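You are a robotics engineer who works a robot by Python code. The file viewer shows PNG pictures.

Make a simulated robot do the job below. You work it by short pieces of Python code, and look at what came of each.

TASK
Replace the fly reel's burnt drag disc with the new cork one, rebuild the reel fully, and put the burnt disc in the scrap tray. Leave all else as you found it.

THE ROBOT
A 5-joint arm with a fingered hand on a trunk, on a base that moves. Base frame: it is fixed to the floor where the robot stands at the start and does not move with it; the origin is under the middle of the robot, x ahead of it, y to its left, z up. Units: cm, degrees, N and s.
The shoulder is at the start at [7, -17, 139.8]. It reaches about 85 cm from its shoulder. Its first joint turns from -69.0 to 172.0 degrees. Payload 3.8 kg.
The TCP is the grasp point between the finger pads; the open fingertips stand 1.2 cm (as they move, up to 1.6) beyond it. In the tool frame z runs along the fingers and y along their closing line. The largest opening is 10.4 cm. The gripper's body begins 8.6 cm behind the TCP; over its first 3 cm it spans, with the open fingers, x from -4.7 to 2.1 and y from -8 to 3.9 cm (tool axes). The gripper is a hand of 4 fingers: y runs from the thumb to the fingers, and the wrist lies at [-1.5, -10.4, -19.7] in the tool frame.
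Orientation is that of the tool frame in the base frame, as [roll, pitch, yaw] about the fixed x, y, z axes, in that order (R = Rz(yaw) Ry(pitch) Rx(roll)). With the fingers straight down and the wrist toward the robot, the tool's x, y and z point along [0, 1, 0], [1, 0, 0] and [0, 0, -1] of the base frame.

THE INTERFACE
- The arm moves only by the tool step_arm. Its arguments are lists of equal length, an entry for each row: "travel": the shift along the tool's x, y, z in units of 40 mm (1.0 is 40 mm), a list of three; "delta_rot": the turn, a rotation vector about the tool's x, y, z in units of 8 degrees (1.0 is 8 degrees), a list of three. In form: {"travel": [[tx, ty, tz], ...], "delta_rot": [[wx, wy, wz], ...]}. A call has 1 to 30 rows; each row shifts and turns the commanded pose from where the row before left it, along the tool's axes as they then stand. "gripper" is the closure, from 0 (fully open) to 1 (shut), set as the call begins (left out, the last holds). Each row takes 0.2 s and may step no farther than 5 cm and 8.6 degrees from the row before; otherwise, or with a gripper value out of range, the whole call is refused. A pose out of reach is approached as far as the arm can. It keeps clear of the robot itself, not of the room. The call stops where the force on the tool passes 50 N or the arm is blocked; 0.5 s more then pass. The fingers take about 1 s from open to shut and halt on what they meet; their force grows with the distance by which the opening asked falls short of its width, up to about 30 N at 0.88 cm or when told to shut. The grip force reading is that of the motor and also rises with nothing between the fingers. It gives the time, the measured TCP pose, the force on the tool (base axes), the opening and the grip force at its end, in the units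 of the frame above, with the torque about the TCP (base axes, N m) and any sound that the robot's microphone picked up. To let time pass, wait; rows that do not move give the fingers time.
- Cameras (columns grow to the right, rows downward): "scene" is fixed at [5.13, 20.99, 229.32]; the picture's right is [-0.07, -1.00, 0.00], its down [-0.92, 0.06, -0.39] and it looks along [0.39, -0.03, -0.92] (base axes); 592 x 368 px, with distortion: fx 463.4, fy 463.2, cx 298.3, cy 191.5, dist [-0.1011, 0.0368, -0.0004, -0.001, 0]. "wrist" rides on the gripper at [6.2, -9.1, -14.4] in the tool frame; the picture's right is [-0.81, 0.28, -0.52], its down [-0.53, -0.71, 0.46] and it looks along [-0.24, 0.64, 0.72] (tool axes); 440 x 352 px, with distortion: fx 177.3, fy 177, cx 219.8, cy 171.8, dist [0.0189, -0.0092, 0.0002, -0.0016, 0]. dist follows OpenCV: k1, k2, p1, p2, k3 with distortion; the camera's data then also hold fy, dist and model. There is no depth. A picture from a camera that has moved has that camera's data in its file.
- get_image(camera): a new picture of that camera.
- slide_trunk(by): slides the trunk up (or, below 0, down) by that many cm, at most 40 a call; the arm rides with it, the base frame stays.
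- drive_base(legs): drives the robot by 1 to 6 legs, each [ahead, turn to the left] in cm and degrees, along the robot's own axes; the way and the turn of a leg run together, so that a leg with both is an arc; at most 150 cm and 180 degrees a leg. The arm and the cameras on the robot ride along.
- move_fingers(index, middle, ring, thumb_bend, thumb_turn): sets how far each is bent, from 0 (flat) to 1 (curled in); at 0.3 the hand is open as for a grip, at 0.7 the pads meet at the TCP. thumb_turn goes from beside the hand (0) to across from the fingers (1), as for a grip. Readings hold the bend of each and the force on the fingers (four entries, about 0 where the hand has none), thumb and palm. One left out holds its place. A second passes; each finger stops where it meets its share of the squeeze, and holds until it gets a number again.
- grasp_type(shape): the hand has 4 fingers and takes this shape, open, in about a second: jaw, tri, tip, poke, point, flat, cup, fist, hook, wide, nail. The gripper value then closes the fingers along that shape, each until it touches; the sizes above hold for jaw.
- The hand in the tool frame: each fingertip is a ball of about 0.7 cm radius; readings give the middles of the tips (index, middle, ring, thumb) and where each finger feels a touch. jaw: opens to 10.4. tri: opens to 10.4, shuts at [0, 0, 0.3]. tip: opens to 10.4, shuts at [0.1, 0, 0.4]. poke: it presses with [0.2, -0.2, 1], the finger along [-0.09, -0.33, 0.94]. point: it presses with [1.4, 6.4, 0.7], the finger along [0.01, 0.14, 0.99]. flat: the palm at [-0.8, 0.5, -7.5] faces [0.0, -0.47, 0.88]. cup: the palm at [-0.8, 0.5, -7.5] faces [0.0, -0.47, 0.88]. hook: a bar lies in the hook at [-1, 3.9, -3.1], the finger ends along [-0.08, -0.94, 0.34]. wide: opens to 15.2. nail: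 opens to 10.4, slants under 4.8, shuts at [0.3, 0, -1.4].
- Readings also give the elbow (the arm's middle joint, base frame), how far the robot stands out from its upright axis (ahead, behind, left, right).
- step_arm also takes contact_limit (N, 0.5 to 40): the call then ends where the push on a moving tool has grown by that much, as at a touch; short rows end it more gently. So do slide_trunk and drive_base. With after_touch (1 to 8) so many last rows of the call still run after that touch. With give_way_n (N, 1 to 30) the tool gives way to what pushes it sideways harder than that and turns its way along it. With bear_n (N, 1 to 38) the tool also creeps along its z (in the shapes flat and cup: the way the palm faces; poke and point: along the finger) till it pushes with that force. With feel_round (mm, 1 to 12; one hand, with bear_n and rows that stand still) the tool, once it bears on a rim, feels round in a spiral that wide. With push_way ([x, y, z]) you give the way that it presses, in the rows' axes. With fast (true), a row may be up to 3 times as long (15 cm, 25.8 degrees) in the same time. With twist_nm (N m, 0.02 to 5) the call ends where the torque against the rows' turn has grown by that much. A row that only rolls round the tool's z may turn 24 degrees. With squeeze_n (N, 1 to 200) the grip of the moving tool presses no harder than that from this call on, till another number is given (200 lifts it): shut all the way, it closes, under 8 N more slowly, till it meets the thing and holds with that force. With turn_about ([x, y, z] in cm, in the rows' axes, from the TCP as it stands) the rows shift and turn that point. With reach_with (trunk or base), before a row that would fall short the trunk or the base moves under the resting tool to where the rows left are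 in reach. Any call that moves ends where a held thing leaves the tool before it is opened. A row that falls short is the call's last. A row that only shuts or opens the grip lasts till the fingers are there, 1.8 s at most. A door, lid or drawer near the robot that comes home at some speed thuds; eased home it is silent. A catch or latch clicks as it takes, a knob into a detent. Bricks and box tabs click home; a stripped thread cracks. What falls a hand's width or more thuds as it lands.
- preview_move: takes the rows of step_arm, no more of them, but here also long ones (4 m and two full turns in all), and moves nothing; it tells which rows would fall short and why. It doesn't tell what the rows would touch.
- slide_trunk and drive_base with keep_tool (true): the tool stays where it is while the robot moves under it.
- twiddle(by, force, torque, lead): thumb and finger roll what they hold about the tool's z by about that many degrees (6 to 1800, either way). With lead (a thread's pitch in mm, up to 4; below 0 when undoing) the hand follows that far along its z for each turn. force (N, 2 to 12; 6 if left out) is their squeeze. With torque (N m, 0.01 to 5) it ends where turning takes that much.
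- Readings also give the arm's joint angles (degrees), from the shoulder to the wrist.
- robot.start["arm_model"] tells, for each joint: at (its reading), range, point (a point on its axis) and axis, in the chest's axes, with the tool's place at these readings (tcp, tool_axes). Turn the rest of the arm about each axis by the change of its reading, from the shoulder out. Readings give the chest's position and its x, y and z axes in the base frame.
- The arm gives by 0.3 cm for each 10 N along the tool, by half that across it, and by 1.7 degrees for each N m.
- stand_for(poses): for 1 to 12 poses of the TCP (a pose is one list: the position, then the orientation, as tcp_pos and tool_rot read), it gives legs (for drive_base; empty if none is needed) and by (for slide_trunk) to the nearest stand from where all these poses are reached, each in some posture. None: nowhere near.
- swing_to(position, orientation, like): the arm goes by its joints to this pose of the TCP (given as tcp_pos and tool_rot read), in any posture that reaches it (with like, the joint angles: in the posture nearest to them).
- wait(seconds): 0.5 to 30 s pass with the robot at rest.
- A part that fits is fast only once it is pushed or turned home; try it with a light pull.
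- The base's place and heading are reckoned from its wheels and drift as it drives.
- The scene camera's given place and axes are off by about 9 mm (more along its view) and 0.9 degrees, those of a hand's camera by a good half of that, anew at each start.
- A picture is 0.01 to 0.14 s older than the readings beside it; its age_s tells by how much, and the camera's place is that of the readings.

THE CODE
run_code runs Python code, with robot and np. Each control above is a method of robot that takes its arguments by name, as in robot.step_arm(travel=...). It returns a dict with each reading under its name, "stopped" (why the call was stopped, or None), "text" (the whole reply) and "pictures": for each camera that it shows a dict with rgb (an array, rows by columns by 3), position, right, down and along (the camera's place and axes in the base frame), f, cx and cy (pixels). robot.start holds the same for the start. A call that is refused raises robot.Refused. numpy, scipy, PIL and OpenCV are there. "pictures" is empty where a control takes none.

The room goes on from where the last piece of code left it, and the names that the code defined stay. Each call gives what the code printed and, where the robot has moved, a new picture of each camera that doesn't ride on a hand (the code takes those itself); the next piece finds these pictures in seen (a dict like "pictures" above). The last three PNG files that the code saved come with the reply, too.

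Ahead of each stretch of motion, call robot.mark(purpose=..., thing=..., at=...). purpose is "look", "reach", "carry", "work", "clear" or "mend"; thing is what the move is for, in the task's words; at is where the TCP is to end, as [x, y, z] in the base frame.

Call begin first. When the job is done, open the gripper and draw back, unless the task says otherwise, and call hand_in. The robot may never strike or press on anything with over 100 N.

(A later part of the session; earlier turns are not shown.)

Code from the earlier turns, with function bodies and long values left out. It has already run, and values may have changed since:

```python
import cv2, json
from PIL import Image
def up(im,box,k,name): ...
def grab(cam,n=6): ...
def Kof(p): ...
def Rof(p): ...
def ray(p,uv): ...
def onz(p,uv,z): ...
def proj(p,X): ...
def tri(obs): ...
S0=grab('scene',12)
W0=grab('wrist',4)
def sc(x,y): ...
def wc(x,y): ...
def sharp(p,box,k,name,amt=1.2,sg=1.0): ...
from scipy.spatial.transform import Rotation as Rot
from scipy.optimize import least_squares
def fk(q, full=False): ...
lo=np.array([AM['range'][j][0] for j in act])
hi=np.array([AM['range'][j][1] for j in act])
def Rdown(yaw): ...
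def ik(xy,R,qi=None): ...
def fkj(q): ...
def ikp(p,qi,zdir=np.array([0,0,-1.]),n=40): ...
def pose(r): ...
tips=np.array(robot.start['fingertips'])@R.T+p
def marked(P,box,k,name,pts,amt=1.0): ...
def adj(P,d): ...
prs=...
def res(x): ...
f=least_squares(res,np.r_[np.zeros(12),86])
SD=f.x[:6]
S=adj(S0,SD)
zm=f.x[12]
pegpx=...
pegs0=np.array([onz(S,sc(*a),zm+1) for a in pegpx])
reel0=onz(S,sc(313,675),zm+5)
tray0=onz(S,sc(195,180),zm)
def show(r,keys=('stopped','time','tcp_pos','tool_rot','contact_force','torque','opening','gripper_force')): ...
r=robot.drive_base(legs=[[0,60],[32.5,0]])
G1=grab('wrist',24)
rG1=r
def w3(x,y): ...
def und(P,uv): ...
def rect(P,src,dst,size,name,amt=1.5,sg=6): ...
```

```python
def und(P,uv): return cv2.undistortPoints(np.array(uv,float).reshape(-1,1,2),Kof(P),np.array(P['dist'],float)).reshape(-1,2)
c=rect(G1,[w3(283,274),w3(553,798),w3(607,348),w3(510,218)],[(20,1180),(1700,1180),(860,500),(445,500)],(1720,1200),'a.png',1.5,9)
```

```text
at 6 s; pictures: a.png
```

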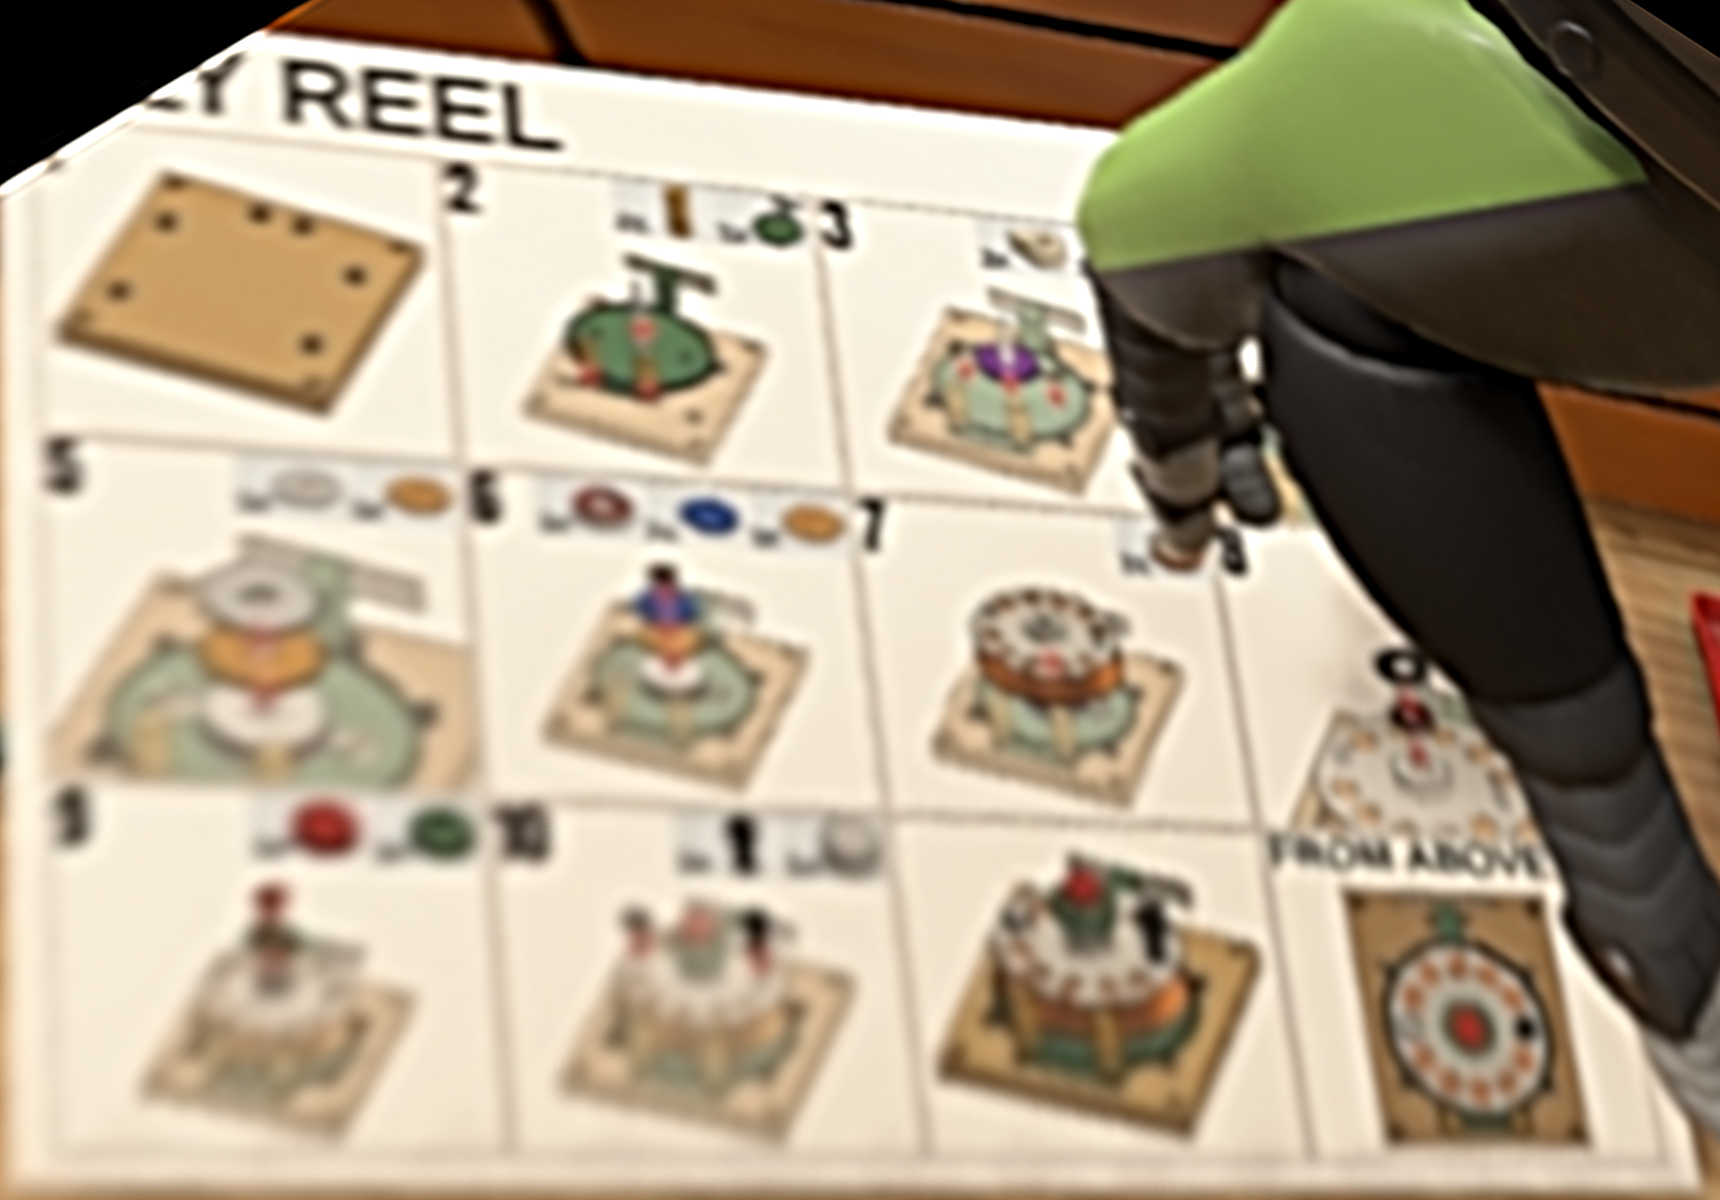

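```python
r=robot.drive_base(legs=[[0,-48]]);print(r['text'])
VIEWS=[]
def look(r,n=6,name=None):
    P=grab('wrist',n);P['r']=r;P['tcp'],P['R']=pose(r);VIEWS.append(P)
    if name: sharp(P,(0,0,440,352),3,name,.6)
    return P
V1=look(r,10,'a.png')
```

```text
time: 8.9
tcp_pos: [69.66, -1.41, 107.81]
tool_rot: [179.8, -0.1, 101.5]
contact_force: [-0.4, -0.7, 0.3]
torque: [0.01, -0.03, -0.03]
opening: 10.36
gripper_force: 0.0
shape: jaw
bend: [0.3, 0.3, 0.3, 0.3, 0.97]
finger forces: [0.0, 0.0, 0.1, 0.1, 0.0, 0.0]
fingertips: [[0.58, 5.75, 0.28], [-1.1, 5.93, 0.42], [-2.85, 5.92, 0.02], [-0.01, -5.89, 0.21]]
joint angles: [-52.9, 115.8, 0.0, 107.5, 0.0, -17.4, 115.8]
elbow: [46.19, -12.99, 151.31]
trunk travel left (down, up): [-90.0, 4.0]
robot x, y, heading: [16.9, 29.72, 11.7]
stands out: [53.5, 27.2, 30.9, 54.8]
chest position: [16.66, 29.66, 144.74]
chest axes: [[0.9804, 0.1971, -0.0003], [-0.1971, 0.9804, 0.0], [0.0003, 0.0, 1.0]]
at 9 s; pictures: scene, a.png
```

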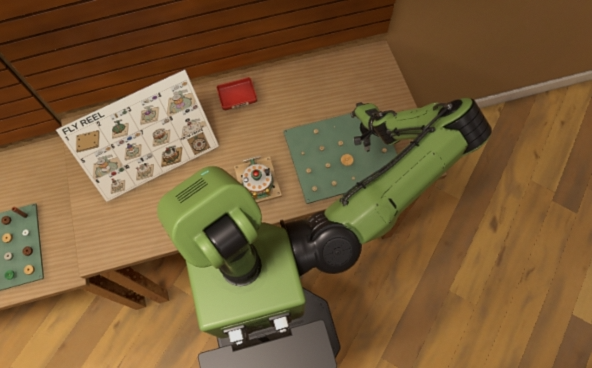

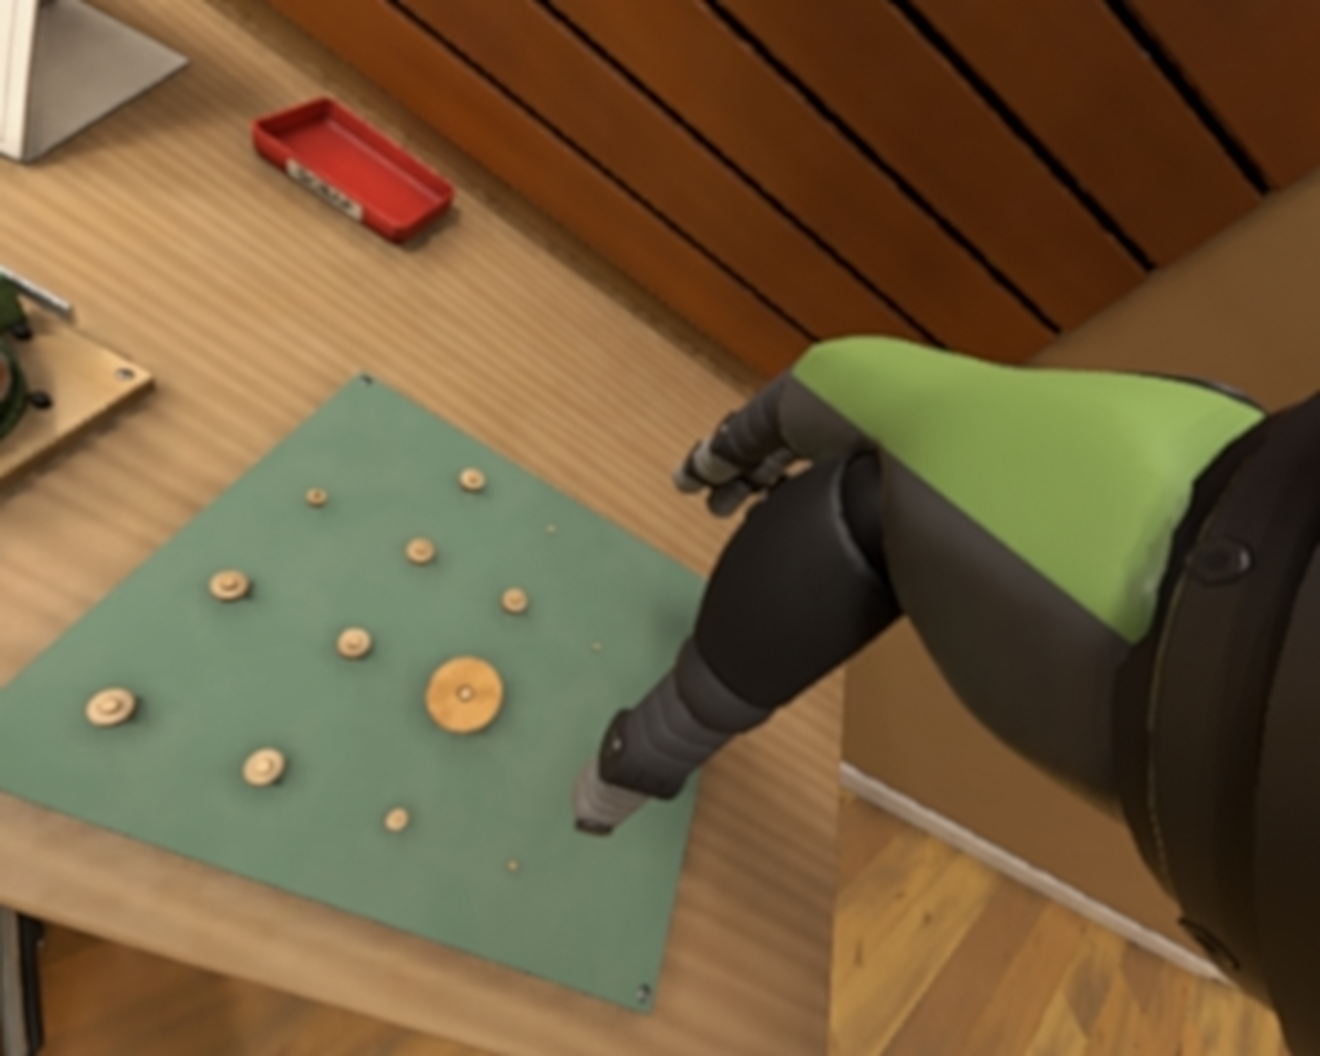

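```python
sharp(V1,(20,140,220,310),7,'b.png',1.0)
CH=np.array([16.7,29.65,144.85]);HD=11.45
def feas(p,ch=None,zdir=(0,0,-1.)):
    Rb=Rot.from_euler('z',HD,degrees=True).as_matrix();c=CH.copy()
    if ch is not None:c[2]=ch
    q,yaw,e=ikp(Rb.T@(np.array(p,float)-c),[10,0,70,-50,0],Rb.T@np.array(zdir))
    return q,yaw+HD,e,Rb@fkj(q)[1]
tp=[63,29,105]
q,yaw,e,_=feas(tp);print(q,yaw,e)
robot.mark(purpose='reach',thing='fly reel cap',at=tp)
r=robot.swing_to(position=tp,orientation=[180,0,yaw],like=[q[0],q[1],0,q[2],0,q[3],q[4]]);print(r['text'])
V2=look(r,10,'a.png')
```

```text
[  0.55917478  -9.30420891 123.72267264 -88.31438189 -15.56882391] 114.09330789050465 1.3172411818885728e-06
time: 13.9
tcp_pos: [63.13, 29.0, 104.95]
tool_rot: [-179.8, -0.1, 114.2]
contact_force: [0.8, 0.4, 0.1]
torque: [-0.02, 0.02, -0.03]
opening: 10.36
gripper_force: 0.0
shape: jaw
bend: [0.3, 0.3, 0.3, 0.3, 0.97]
finger forces: [0.1, 0.0, 0.1, 0.1, 0.1, 0.0]
fingertips: [[0.58, 5.75, 0.28], [-1.1, 5.93, 0.42], [-2.85, 5.92, 0.02], [-0.01, -5.89, 0.21]]
joint angles: [1.0, -9.3, 0.0, 123.6, 0.0, -88.8, -15.6]
elbow: [29.07, 20.52, 111.43]
trunk travel left (down, up): [-90.0, 4.0]
robot x, y, heading: [16.9, 29.72, 11.7]
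stands out: [53.2, 27.2, 30.9, 30.9]
chest position: [16.57, 29.69, 144.75]
chest axes: [[0.9802, 0.198, -0.0001], [-0.198, 0.9802, 0.0], [0.0001, 0.0, 1.0]]
at 14 s; pictures: scene, b.png, a.png
```

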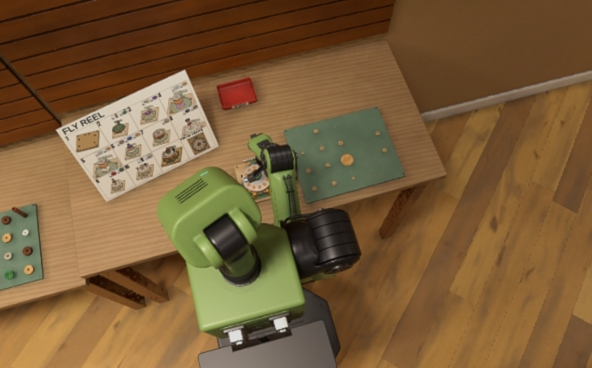

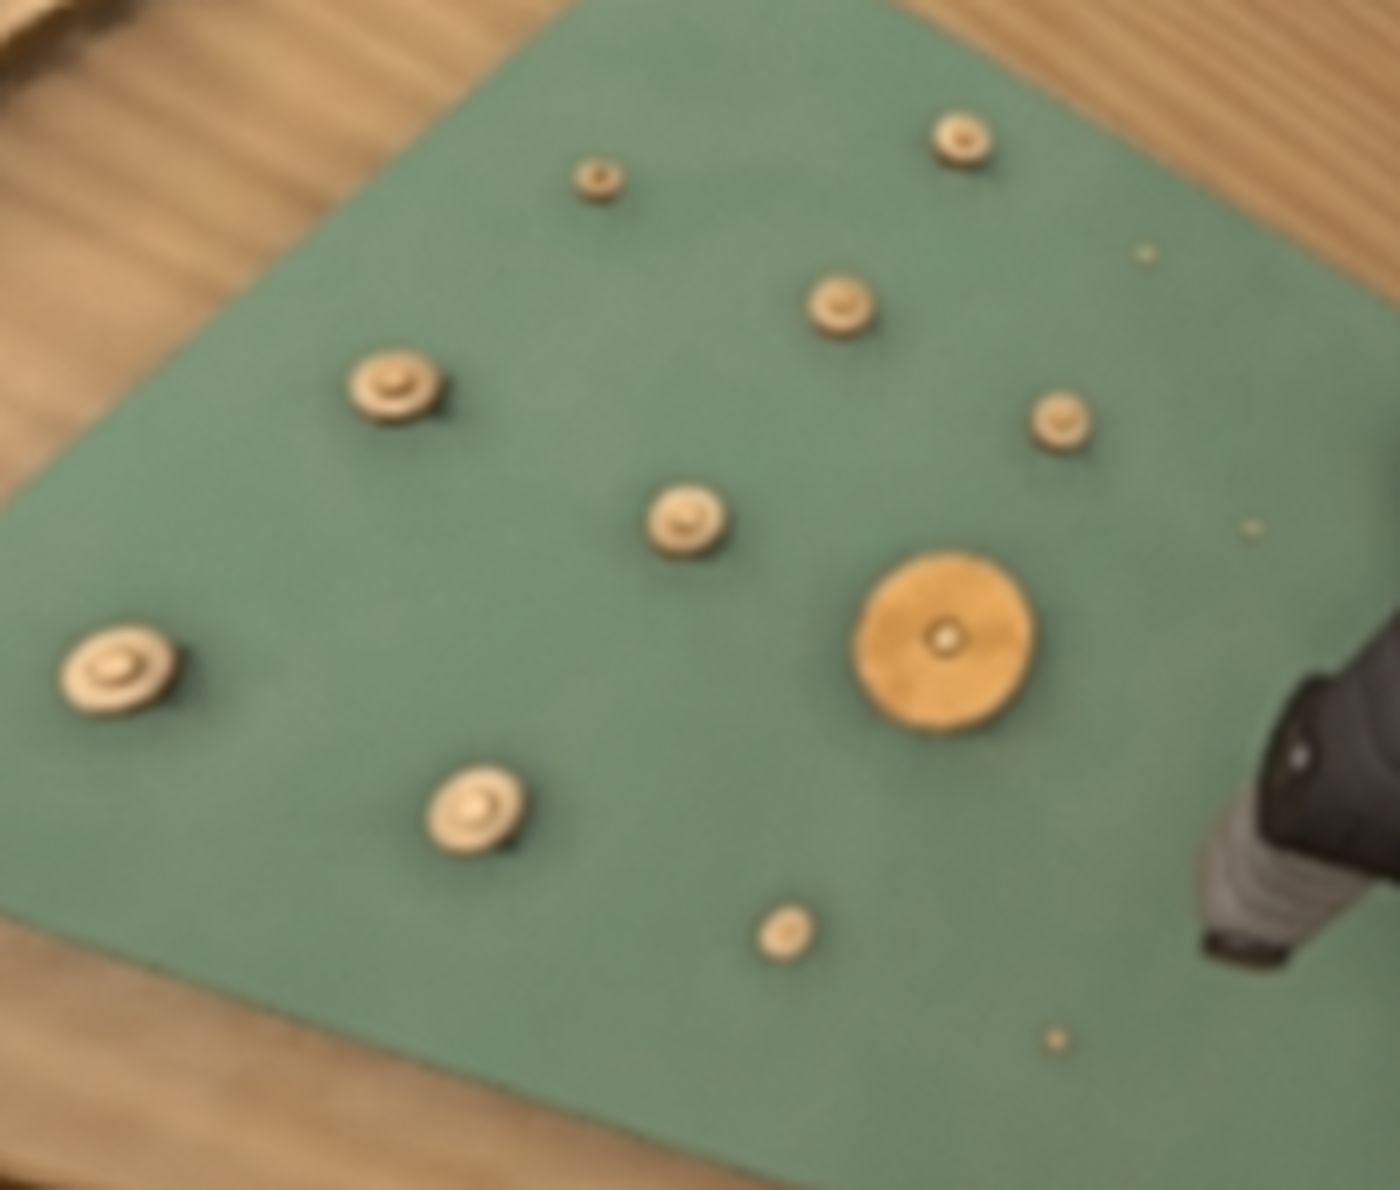

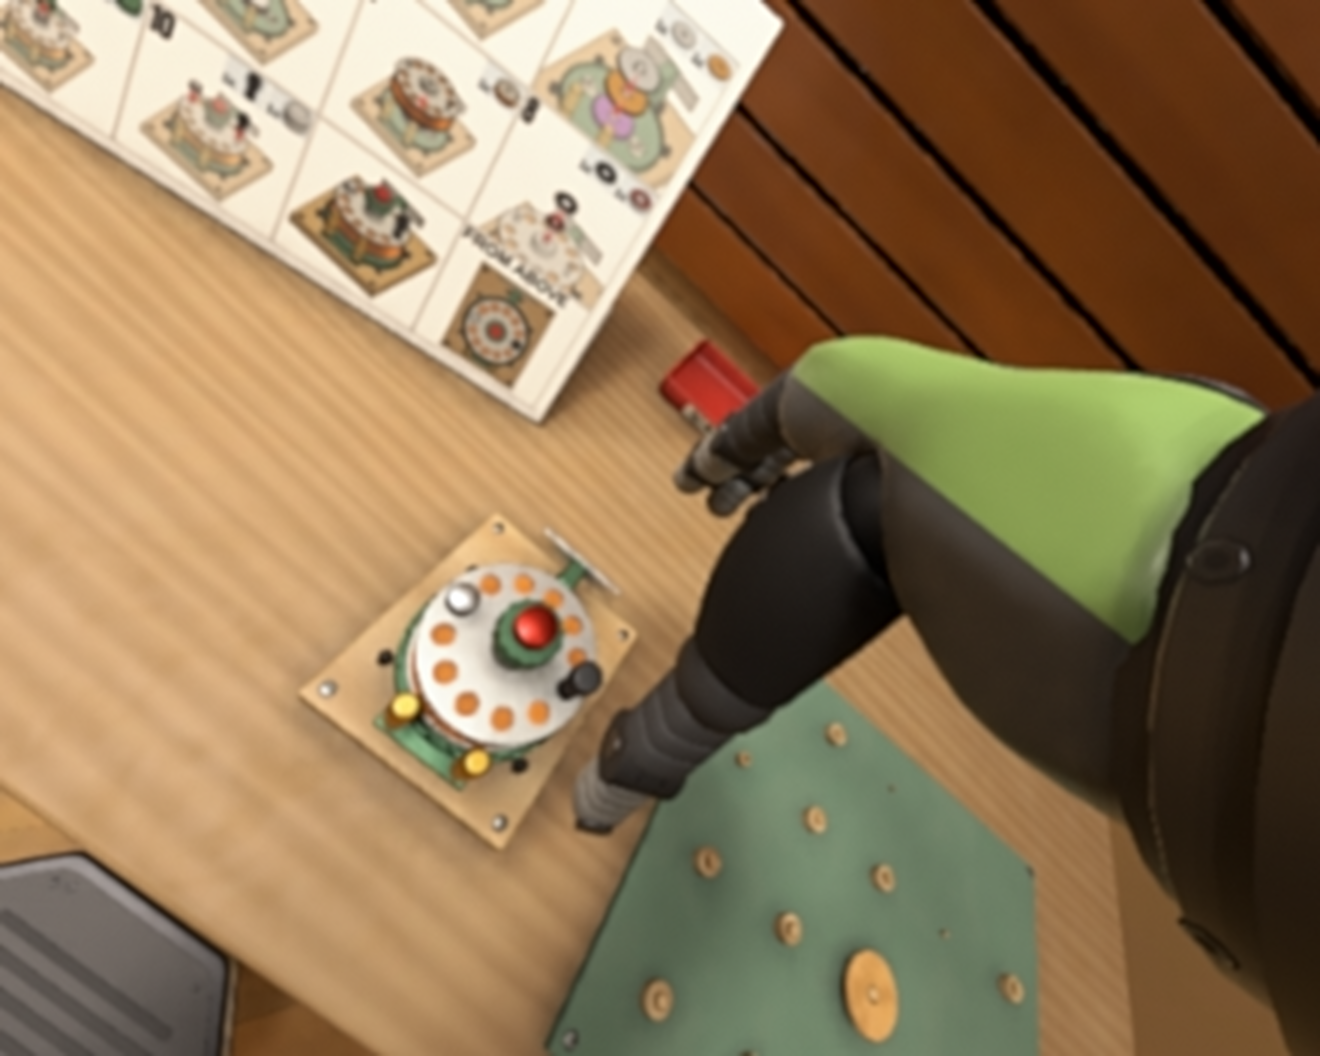

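```python
V2b=grab('wrist',20);V2['rgbf']=(V2['rgbf']*10+V2b['rgbf']*20)/30
sharp(V2,(95,165,220,290),10,'a.png',1.0)
sharp(V2,(175,225,355,352),8,'b.png',1.0)
sharp(V1,(0,20,160,170),8,'c.png',1.0)
for V in (W0,G1,V1,V2):
    rr=V.get('r',robot.start if V is W0 else rG1);p,R=pose(rr)
    print((R.T@(V['position']-p)).round(3),(Rof(V)@R).round(4).tolist())
```

```text
[  6.415  -9.12  -14.259] [[-0.8105, 0.2753, -0.5172], [-0.5327, -0.7137, 0.4549], [-0.2439, 0.6441, 0.725]]
[  6.379  -9.061 -14.409] [[-0.8091, 0.2757, -0.5189], [-0.5347, -0.7117, 0.4558], [-0.2436, 0.6462, 0.7233]]
[  6.359  -9.162 -14.401] [[-0.8112, 0.2749, -0.5161], [-0.5309, -0.716, 0.4533], [-0.2449, 0.6417, 0.7267]]
[  6.505  -9.395 -14.236] [[-0.8094, 0.2751, -0.5189], [-0.5337, -0.7131, 0.4545], [-0.2451, 0.6449, 0.7239]]
at 14 s; pictures: a.png, b.png, c.png
```

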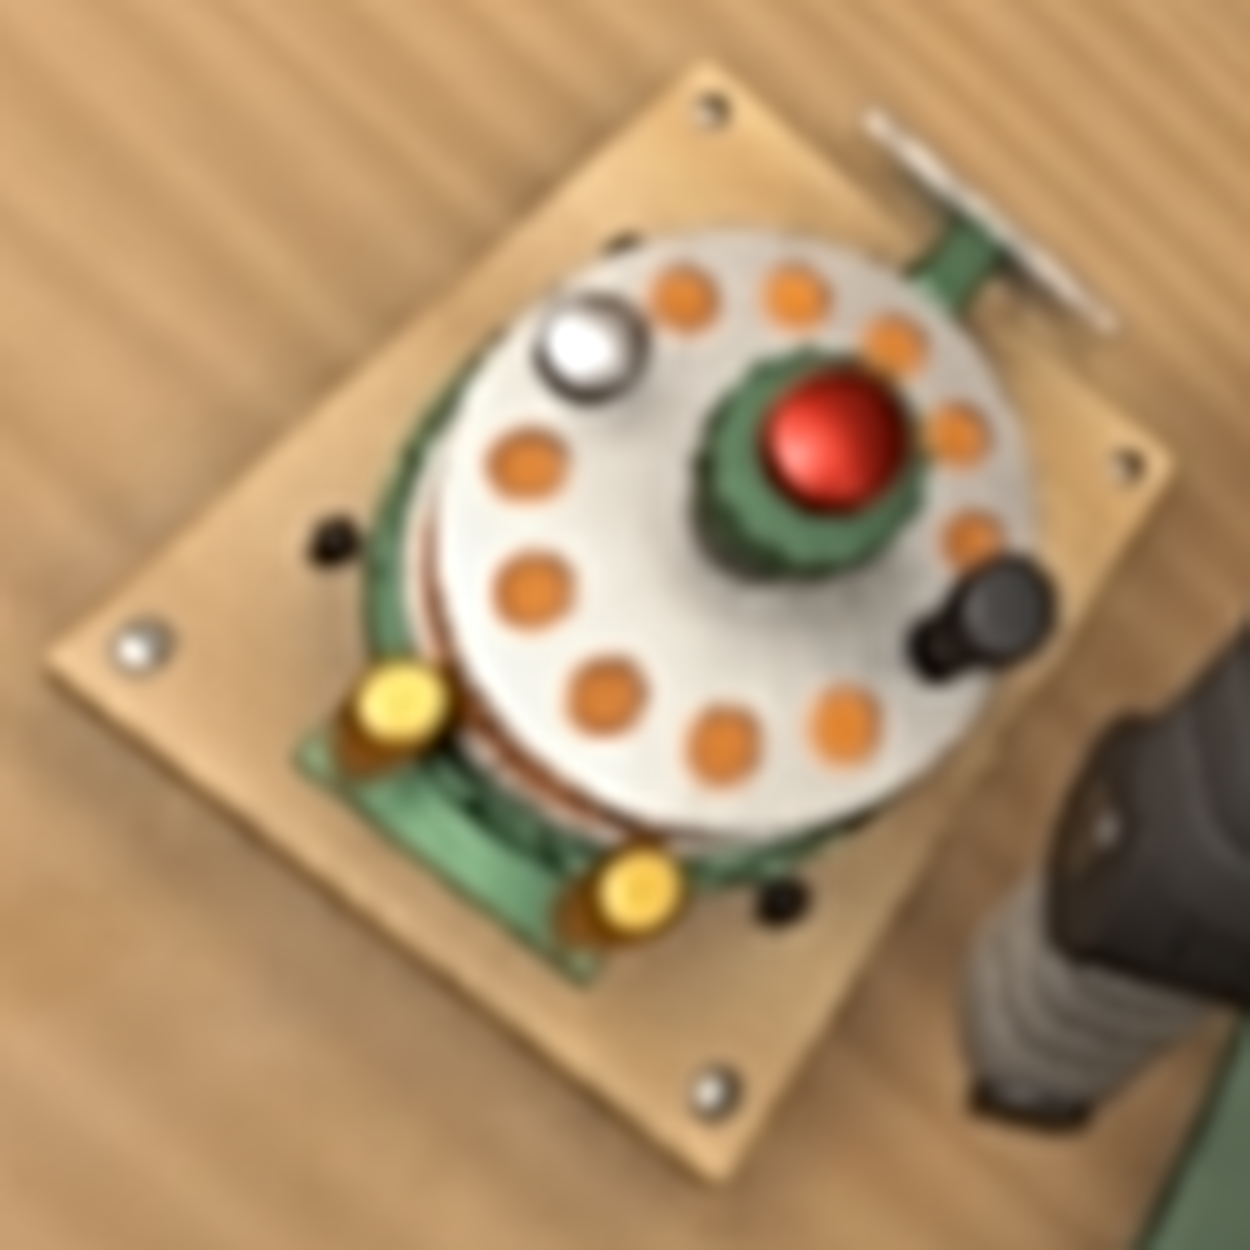

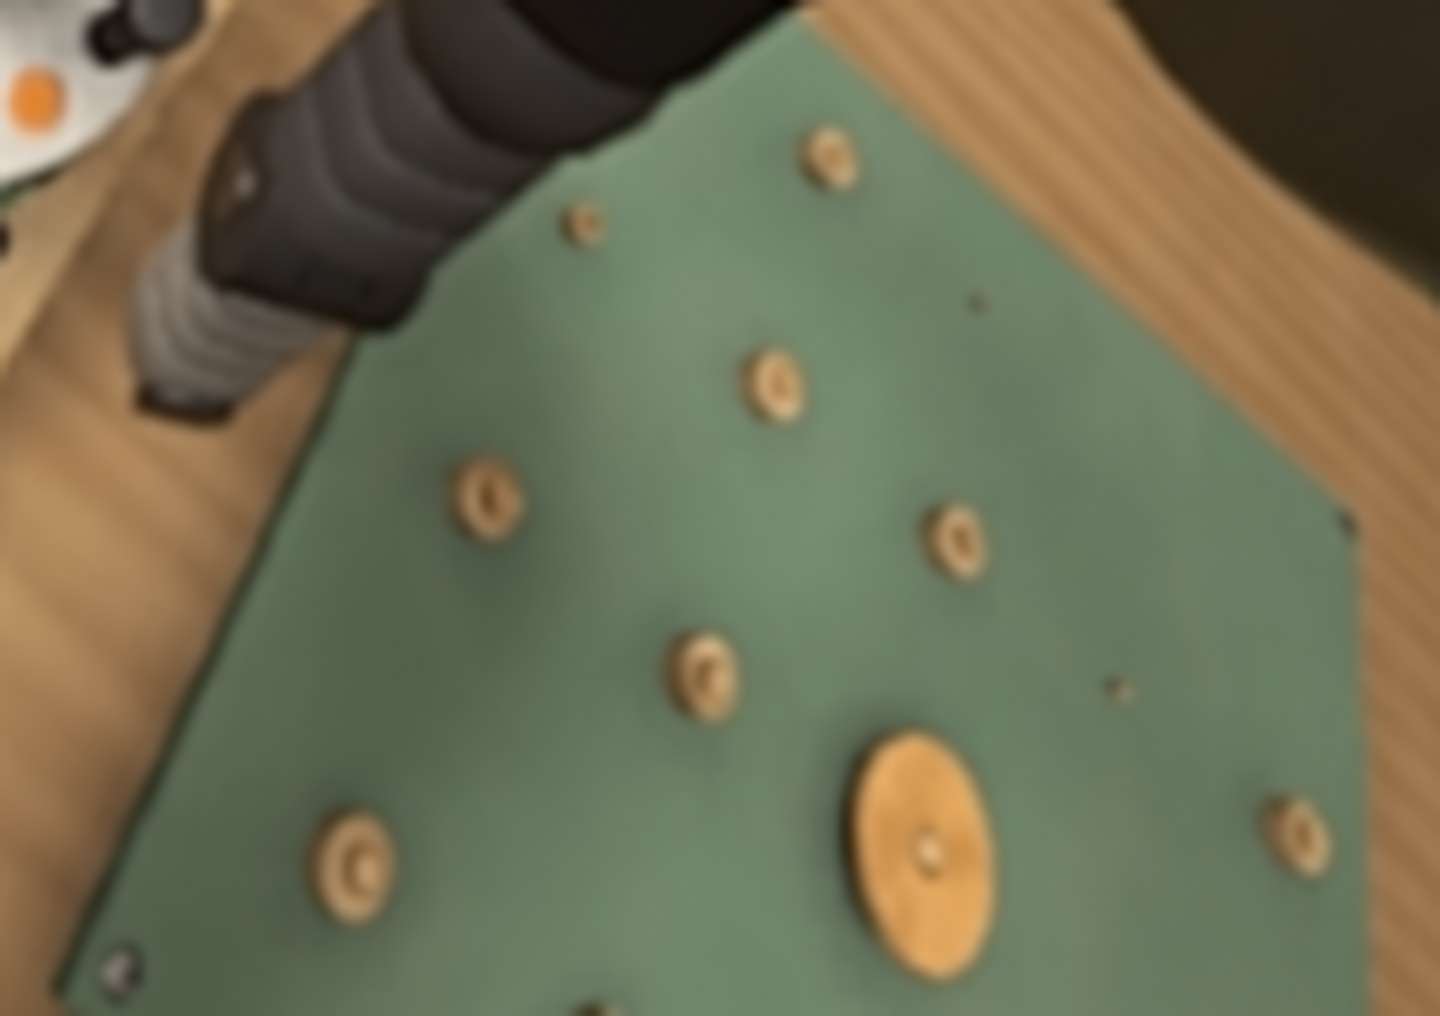

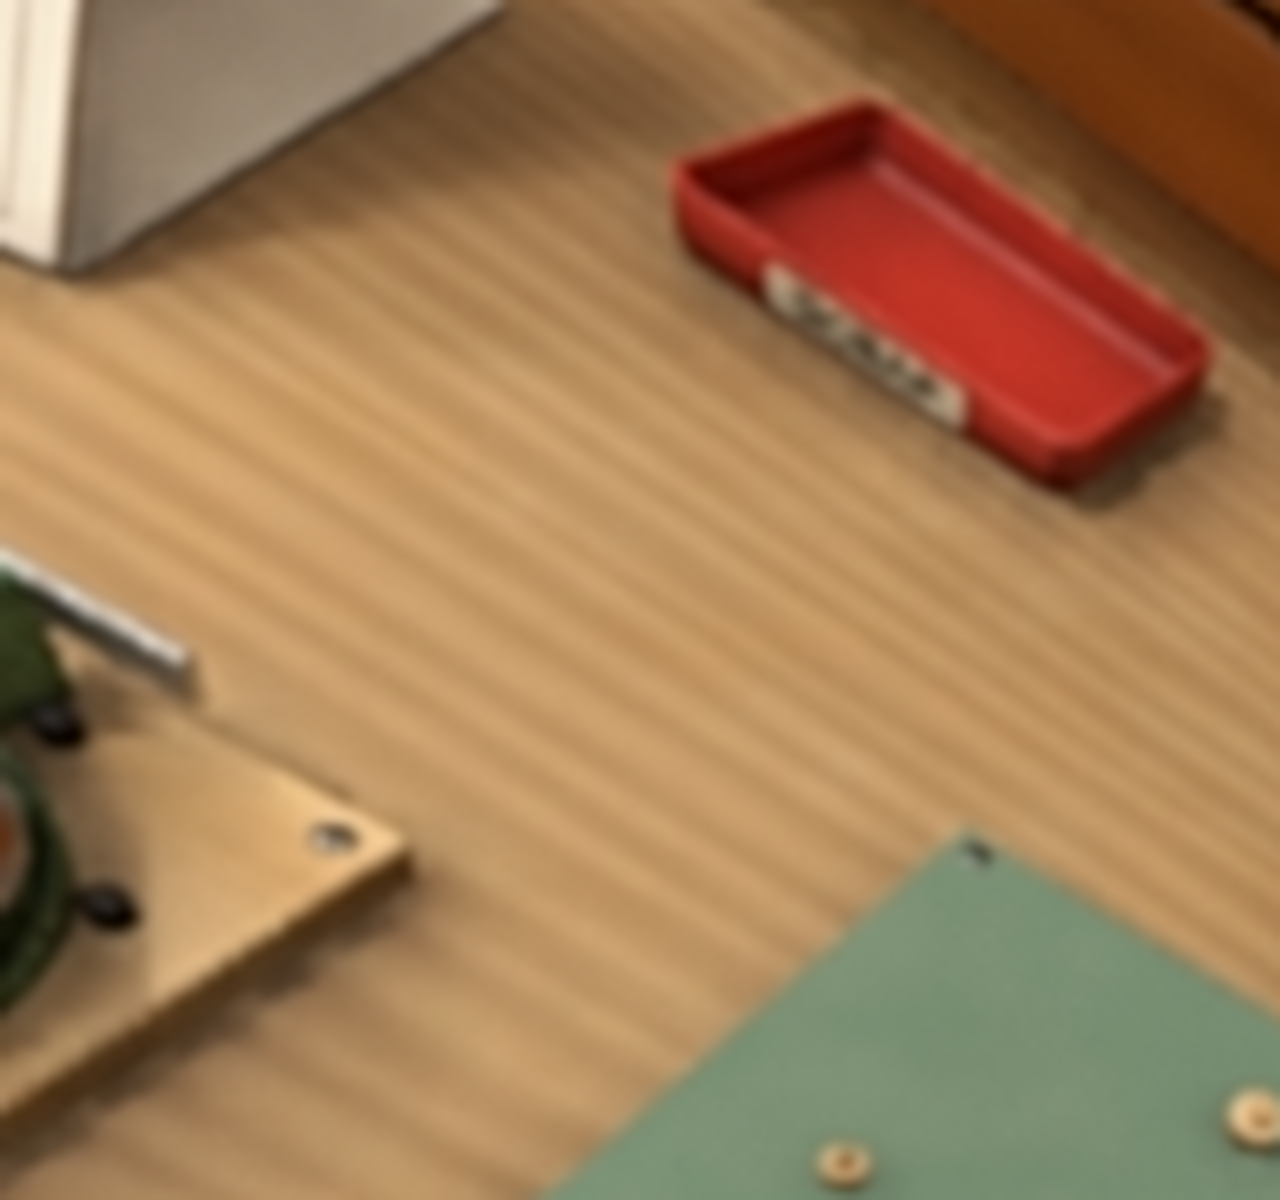

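```python
def cen(P,uv,rad,kind='peg'):
    f=P['rgbf'];H,W=f.shape[:2];u,v=uv
    R_,G_,B_=f[...,0],f[...,1],f[...,2]
    if kind=='peg': m=R_-G_
    elif kind=='orange': m=R_-B_
    elif kind=='dark': m=-(R_+G_+B_)/3
    elif kind=='screw': m=-(R_-B_)/(R_+B_+20)*100
    elif kind=='brass': m=(R_+G_)/2-B_
    yy,xx=np.mgrid[:H,:W]
    for it in range(4):
        d=np.hypot(xx-u,yy-v);ring=(d>rad)&(d<rad+1.5);ins=d<=rad
        bg=np.median(m[ring]);pk=np.percentile(m[ins],92)
        w=np.clip(((m-bg)/(pk-bg)-.25)/.5,0,1)*ins
        u,v=(w*xx).sum()/w.sum(),(w*yy).sum()/w.sum()
    return np.array([u,v])
def zf(x0,y0,k): return lambda x,y:(x0+(x+.5)/k-.5,y0+(y+.5)/k-.5)
OBS={}  # view name -> {landmark: uv}
names=['p%d'%i for i in range(14)]
OBS['S']={n:cen(S0,sc(*a),{1:2.2,10:2.2,5:3,11:3,7:9}.get(i,4.2)) for i,(n,a) in enumerate(zip(names,pegpx))}
a=zf(20,140,7)
v1={'p0':(961,139,7),'p1':(1146,253,3),'p3':(1061,421,7),'p4':(841,306,7),'p5':(598,180,6),'p7':(943,640,16),'p8':(686,520,8),'p9':(394,386,9),'p10':(1056,1040,3.5),'p11':(785,932,6.5),'p12':(475,809,10),'p13':(118,669,11),'ps':(1251,528,3)}
OBS['V1']={n:cen(V1,a(x,y),r_) for n,(x,y,r_) in v1.items()}
a=zf(175,225,8)
v2={'p0':(830,158,6),'p1':(978,301,2.5),'p3':(957,541,7),'p4':(776,385,7),'p5':(584,224,4.5),'p7':(925,855,18),'p8':(704,676,8),'p9':(488,499,8),'p13':(355,867,9),'ps':(1118,690,3),'p2':(1298,836,7.5)}
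OBS['V2']={n:cen(V2,a(x,y),r_) for n,(x,y,r_) in v2.items()}
w0={'p7':(73,35,19),'p6':(228,122,7),'p2':(253,96,6),'p11':(21,66,6),'p3':(118,17,7),'p10':(115,117,3),'ps':(189,63,3)}
OBS['W0']={n:cen(W0,wc(x,y),r_) for n,(x,y,r_) in w0.items()}
a=zf(95,165,10)
for n,(x,y) in {'sBL':(712,107),'sBR':(1127,465),'sFL':(142,647),'sFR':(714,1092)}.items(): OBS['V2'][n]=cen(V2,a(x,y),4,'screw')
OBS['V2'].update({'cBR':a(1180,460),'cFL':a(42,660),'cFR':a(720,1185),'cBL':a(706,58),'brL':a(403,703),'brR':a(640,888),'cap':a(836,440),'kFL':a(333,543),'kFR':a(782,902),'cw':a(590,347),'hd':a(1006,608)})
dots=[(686,299),(797,297),(896,346),(959,434),(973,541),(845,726),(724,745),(606,696),(533,591),(527,464)]
for i,d in enumerate(dots):
    if i not in(4,): OBS['V2']['d%d'%i]=cen(V2,a(*d),5,'orange')
a=zf(175,225,8);OBS['V2'].update({'mFL':cen(V2,a(120,972),4,'peg'),'mBR':a(1346,522),'shBR':w3(540,422),'trFL':w3(662,386),'trBL':w3(704,341)})
a=zf(0,20,8);OBS['V1'].update({'sBR':cen(V1,a(335,836),4.5,'screw'),'cBR':a(412,848),'mBL':a(978,853),'mFR':w3(643,993),'shBR':a(60,270),'trFL':a(676,170),'trBL':a(865,96),'trBR':a(1212,348),'trFR':a(1058,455)})
a=zf(228,148,14)
OBS['S'].update({'sBL':a(122,268),'sBR':a(563,153),'sFL':a(257,757),'sFR':a(706,633),'brL':a(373,640),'brR':a(550,595),'cap':a(392,352),'kFL':a(265,647),'kFR':a(638,541),'cw':a(253,445),'hd':a(550,325),'mBL':sc(486,397),'mBR':sc(1028,258),'mFL':sc(620,812),'mFR':sc(1189,655),'shBR':(218.5,146.3),'trFL':sc(108,266),'trBL':sc(72,128),'trBR':sc(268,74),'trFR':sc(312,210)})
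for i,d in zip([0,1,2,3,5,6,7,8,9],[(256,376),(297,313),(366,273),(447,273),(555,443),(512,510),(443,547),(363,548),(294,514)]): OBS['S']['d%d'%i]=cen(S0,a(*d),2.4,'orange')
OBS['G1']={'sBL':w3(381,978),'shBR':w3(553,798),'trFL':w3(741,794),'trBL':w3(828,743),'trBR':w3(905,911),'trFR':w3(828,987)}
CAM={'S':S0,'V1':V1,'V2':V2,'W0':W0,'G1':G1}
def sig(n):
    if n.startswith(('tr','sh')):return 1.2
    if n[0] in 'cmkh':return .6
    return .25
def adjw(P,d): # world-side shift (x,y,yaw about the camera) 
    Q=dict(P);Rz=Rot.from_euler('z',d[2],degrees=True).as_matrix();Q['right'],Q['down'],Q['along']=Rof(P)@Rz.T;Q['position']=P['position']+np.r_[d[:2],0];return Q
LM={}
def bundle(verbose=True,sp=.07,sr=.1):
    global HE,CAL,LM
    vs=list(OBS);cnt={}
    for v in vs:
        for n in OBS[v]:cnt[n]=cnt.get(n,0)+1
    L=[n for n in cnt if cnt[n]>=2]
    X0=np.array([LM[n] if n in LM else tri([(adj(S0,SD) if v=='S' else CAM[v],OBS[v][n]) for v in vs if n in OBS[v]])[0] for n in L])
    idx={v:[L.index(n) for n in OBS[v] if n in L] for v in vs}
    uv={v:np.array([OBS[v][n] for n in OBS[v] if n in L],float) for v in vs}
    sg={v:np.array([sig(n)*(.6 if v=='S' else 1) for n in OBS[v] if n in L])[:,None] for v in vs}
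    nv=len(vs)
    def cams(x):
        C={}
        for i,v in enumerate(vs):
            d=x[6+6*i:12+6*i]
            C[v]=adj(CAM[v],d) if v=='S' else adj(adj(CAM[v],x[:6]),d)
            if v=='W0':C[v]=adjw(C[v],x[6+6*nv:9+6*nv])
            if v=='G1':C[v]=adjw(C[v],x[9+6*nv:12+6*nv])
        return C
    big=[L.index(n) for n in ['p0','p2','p3','p4','p6','p8','p9','p12','p13'] if n in L]
    def res(x):
        C=cams(x);X=x[12+6*nv:].reshape(-1,3);r=[x[:3]/.4,x[3:6]/.6,x[6+6*nv:12+6*nv]/1.5]
        for i,v in enumerate(vs):
            d=x[6+6*i:12+6*i];r+=[d[:3]/(2 if v=='S' else sp),d[3:]/(2 if v=='S' else sr)]
            r.append(((proj(C[v],X[idx[v]])-uv[v])/sg[v]).ravel())
        for pre,s_ in(('d',.02),('s',.03),('m',.05)):
            g=[i for i,n in enumerate(L) if n[0]==pre and n!='shBR' and (pre!='d' or n[1].isdigit())]
            if g:r.append((X[g,2]-X[g,2].mean())/s_)
        r+=extra(x,C,dict(zip(L,X)))
        return np.concatenate(r)
    x0=np.r_[np.zeros(12+6*nv),X0.ravel()];x0[6+6*vs.index('S'):12+6*vs.index('S')]=SD
    f=least_squares(res,x0,loss='soft_l1',f_scale=2)
    HE=f.x[:6];CAL=cams(f.x);X=f.x[12+6*nv:].reshape(-1,3);LM=dict(zip(L,X))
    cov=np.linalg.inv(f.jac.T@f.jac)
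    print('cost',round(f.cost,1),'HE',HE.round(2),'+-',np.sqrt(np.diag(cov))[:6].round(2))
    if verbose:
        for i,v in enumerate(vs):
            e=proj(CAL[v],X[idx[v]])-uv[v];print(v,f.x[6+6*i:12+6*i].round(2),'rms',np.sqrt((e**2).mean()).round(2),[(L[j],ee.round(1).tolist()) for j,ee in zip(idx[v],e) if np.abs(ee).max()>2.5*sig(L[j])])
        for n in L:print(n,LM[n].round(2),end='; ')
    return f
def extra(x,C,X): return []
f=bundle()
```

```text
cost 22.2 HE [ 0.04  0.1   0.05 -0.25  0.3   0.05] +- [0.38 0.39 0.4  0.26 0.28 0.21]
S [-0.1   0.9  -2.24  1.83  0.4   0.36] rms 0.16 []
V1 [-0.01 -0.   -0.01  0.01  0.01 -0.02] rms 0.53 []
V2 [ 0.02  0.    0.   -0.01 -0.01  0.03] rms 0.25 []
W0 [-0.  0.  0.  0. -0. -0.] rms 0.06 []
G1 [-0.01  0.    0.01 -0.    0.01 -0.01] rms 0.61 []
p0 [81.59 10.9  87.8 ]; p1 [83.14  4.24 87.43]; p2 [ 79.42 -10.61  87.8 ]; p3 [76.43  2.72 87.8 ]; p4 [74.92  9.39 87.75]; p5 [73.45 16.06 87.6 ]; p6 [ 72.8  -12.1   87.77]; p7 [69.7   1.19 88.13]; p8 [68.26  7.88 87.74]; p9 [66.75 14.55 87.76]; p10 [64.56 -6.95 87.43]; p11 [63.06 -0.31 87.66]; p12 [61.57  6.35 87.76]; p13 [60.07 13.04 87.76]; sBL [69.6  38.85 87.71]; sBR [72.06 28.03 87.71]; sFL [56.73 35.83 87.71]; sFR [59.19 25.17 87.71]; brL [58.27 32.69 91.02]; brR [59.27 28.56 90.77]; cap [64.02 31.82 94.41]; kFL [59.61 35.59 87.57]; kFR [61.49 26.6  88.19]; cw [62.75 35.27 92.49]; hd [64.81 28.21 93.75]; mBL [82.67 21.41 87.19]; mBR [ 90.16 -11.62  87.19]; mFL [56.27 15.43 87.18]; mFR [ 63.65 -17.49  87.19]; shBR [78.68 45.03 86.57]; trFL [92.48 43.23 88.29]; trBL [101.89  45.55  88.82]; trBR [105.16  33.47  88.69]; trFR [95.76 31.33 88.31]; d0 [64.97 35.32 91.21]; d1 [66.55 34.28 91.21]; d2 [67.32 32.57 91.21]; d3 [67.35 30.74 91.21]; d5 [62.78 28.32 91.21]; d6 [61.2  29.32 91.21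]; d7 [60.32 30.98 91.21]; d8 [60.42 32.87 91.21]; d9 [61.4  34.44 91.21]; ps [77.93 -3.95 87.47]; cBR [73.03 27.3  87.45];
at 14 s; pictures: none, as the robot has not moved
```

```python
CMD={'p':np.array([63,29,105.]),'R':Rdown(yaw)}
LOG=[]
def rows_to(poses):
    p,R=CMD['p'],CMD['R'];T=[];W=[]
    for P,Q in poses:
        T.append((R.T@(P-p)/4).tolist());W.append((np.degrees(Rot.from_matrix(R.T@Q).as_rotvec())/8).tolist());p,R=P,Q
    return T,W
def Rfor(p,ch=None):
    q,yw,e,R=feas(p,ch)
    assert e<.05,('unreachable',p,e)
    return Rdown(yw)
def path(wps,step=3.,rstep=6.,blend=1.5,ease=True,nmin=1):
    pts=[CMD['p']]+[np.array(w,float) for w in wps]
    d=[pts[0]]
    for i in range(1,len(pts)):
        a,b=pts[i-1],pts[i]
        if i<len(pts)-1 and blend>0:
            c=pts[i+1];k=min(blend,np.linalg.norm(b-a)/2,np.linalg.norm(c-b)/2)
            s=b+(a-b)/np.linalg.norm(a-b)*k;e=b+(c-b)/np.linalg.norm(c-b)*k
            d+=list(np.linspace(d[-1],s,8)[1:])+[(1-t)**2*s+2*t*(1-t)*b+t*t*e for t in np.linspace(0,1,7)[1:]]
        else: d+=list(np.linspace(d[-1],b,8)[1:])
    d=np.array(d);yw=np.unwrap([feas(p)[1] for p in d],period=360)
    s=np.r_[0,np.cumsum(np.maximum(np.linalg.norm(np.diff(d,axis=0),axis=1)/step,np.abs(np.diff(yw))/rstep)+1e-9)]
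    n=max(nmin,int(np.ceil(s[-1]*(1.3 if ease else 1)-1e-6)));t=np.linspace(0,1,n+1)[1:]
    if ease:t=t-.3*np.sin(2*np.pi*t)/(2*np.pi)
    P=np.array([np.interp(t*s[-1],s,d[:,k]) for k in range(3)]).T
    return [(p,Rfor(p)) for p in P]
CAMOFF=np.array([6.4,-9.15,-14.35]);CAMROT=Rot.from_matrix(np.mean([Rof(V)@pose(V.get('r',robot.start if V is W0 else rG1))[1] for V in (W0,G1,V1,V2)],0)).as_matrix()
def tcp_from_cam(P):
    R=Rot.from_matrix(Rof(P).T@CAMROT).as_matrix();return P['position']-R@CAMOFF,R
def rep(r):
    p,R=pose(r)
    print('t',r['time'],'stop',r['stopped'],'| tcp',p,r['tool_rot'],'cmd',CMD['p'].round(2),round(np.degrees(np.arctan2(CMD['R'][1,0],CMD['R'][0,0])),1),'| F',r['contact_force'],'T',r['torque'],'| open',r['opening'],'gf',r['gripper_force'],'ff',r['finger forces'],'ch',r['chest position'][2])
    ex={k:v for k,v in r.items() if k not in robot.start and k not in('pictures','text')}
    if ex:print('   ',ex)
def run(poses,quiet=False,**kw):
    T,W=rows_to(poses);r=robot.step_arm(travel=T,delta_rot=W,**kw)
    if r['stopped'] is None and 'bear_n' not in kw and 'give_way_n' not in kw: CMD['p'],CMD['R']=poses[-1]
    else: CMD['p'],CMD['R']=pose(r)
    LOG.append((r['time'],CMD['p'].copy(),CMD['R'].copy(),{k:v for k,v in r.items() if k!='pictures'}))
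    if not quiet:rep(r)
    return r
def go(wps,step=3.,blend=1.5,ease=True,nmin=1,hold=0,**kw):
    ps=path(wps,step=step,blend=blend,ease=ease,nmin=nmin);return run(ps+[ps[-1]]*hold,**kw)
print(tcp_from_cam(V2))
ps=path([[63.9,31.8,98.5]]);T,W=rows_to(ps);print(robot.preview_move(travel=T,delta_rot=W)['text'])
robot.mark(purpose='reach',thing='fly reel cap',at=[63.9,31.8,94.8])
r=robot.grasp_type(shape='tri');print(r['fingertips'],r['bend'])
r=go([[63.9,31.8,98.5]],step=2,gripper=.6);print(r['text'])
V3=look(r,12,'a.png');print(tcp_from_cam(V3))
```

```text
(array([ 62.88106872,  28.98737972, 104.85162467]), array([[-4.10154460e-01,  9.12012059e-01, -2.70593525e-03],
       [ 9.12015901e-01,  4.10154403e-01, -6.01484409e-04],
       [ 5.61290225e-04, -2.71455749e-03, -9.99996158e-01]]))
would fall short: row 2, 3, 4 (row 2: the arm would meet the robot's body; short by 1.5 cm and 1.0 degrees; no clear posture reaches the last pose from here; with reach_with the robot looks for a place from which the rows are in reach)
fingertips at the last pose, as now bent (base frame): [[68.8, 35.0, 98.2], [69.7, 33.5, 98.1], [70.4, 32.0, 98.5], [58.7, 29.1, 98.3]]
[[0.81, 5.81, 0.39], [-0.91, 5.92, 0.33], [-2.47, -0.71, -4.98], [-0.01, -5.89, 0.21]] [0.31, 0.3, 0.92, 0.3, 0.97]
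t 15.7 stop None | tcp [ 63.05  29.75 103.21] [-179.8, -0.2, 115.0] cmd [63.9 31.8 98.5] 117.1 | F [-0.3, -0.8, 0.0] T [-0.02, 0.01, -0.04] | open 5.25 gf 0.0 ff [0.0, 0.0, 0.1, 0.1, 0.1, 0.0] ch 144.75
    {'out of reach, approached as far as the arm can': "row 2 (row 2: the arm would meet the robot's body; short by 0.8 cm and 0.0 degrees)", "joints allow a turn about the tool's z of": [0.0, 0.0]}
time: 15.7
tcp_pos: [63.05, 29.75, 103.21]
tool_rot: [-179.8, -0.2, 115.0]
contact_force: [-0.3, -0.8, 0.0]
torque: [-0.02, 0.01, -0.04]
opening: 5.25
gripper_force: 0.0
shape: tri
bend: [0.52, 0.5, 0.95, 0.48, 1.0]
finger forces: [0.0, 0.0, 0.1, 0.1, 0.1, 0.0]
fingertips: [[0.88, 2.98, 0.39], [-0.88, 3.35, 0.4], [-2.5, -0.72, -5.52], [-0.06, -3.39, 0.32]]
joint angles: [0.1, -10.2, 0.0, 120.3, 0.0, -84.9, -16.9]
elbow: [28.68, 21.05, 111.28]
out of reach, approached as far as the arm can: row 2 (row 2: the arm would meet the robot's body; short by 0.8 cm and 0.0 degrees)
joints allow a turn about the tool's z of: [0.0, 0.0]
trunk travel left (down, up): [-90.0, 4.0]
robot x, y, heading: [16.9, 29.72, 11.7]
stands out: [52.6, 27.2, 30.9, 30.9]
chest position: [16.57, 29.67, 144.75]
chest axes: [[0.9802, 0.198, 0.0], [-0.198, 0.9802, 0.0001], [0.0001, -0.0001, 1.0]]
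(array([ 63.09638542,  29.81929149, 103.15901733]), array([[-0.42475479,  0.90530287, -0.00317537],
       [ 0.90529828,  0.42476403,  0.00324805],
       [ 0.00428925, -0.00149503, -0.99998968]]))
at 16 s; pictures: scene, a.png
```

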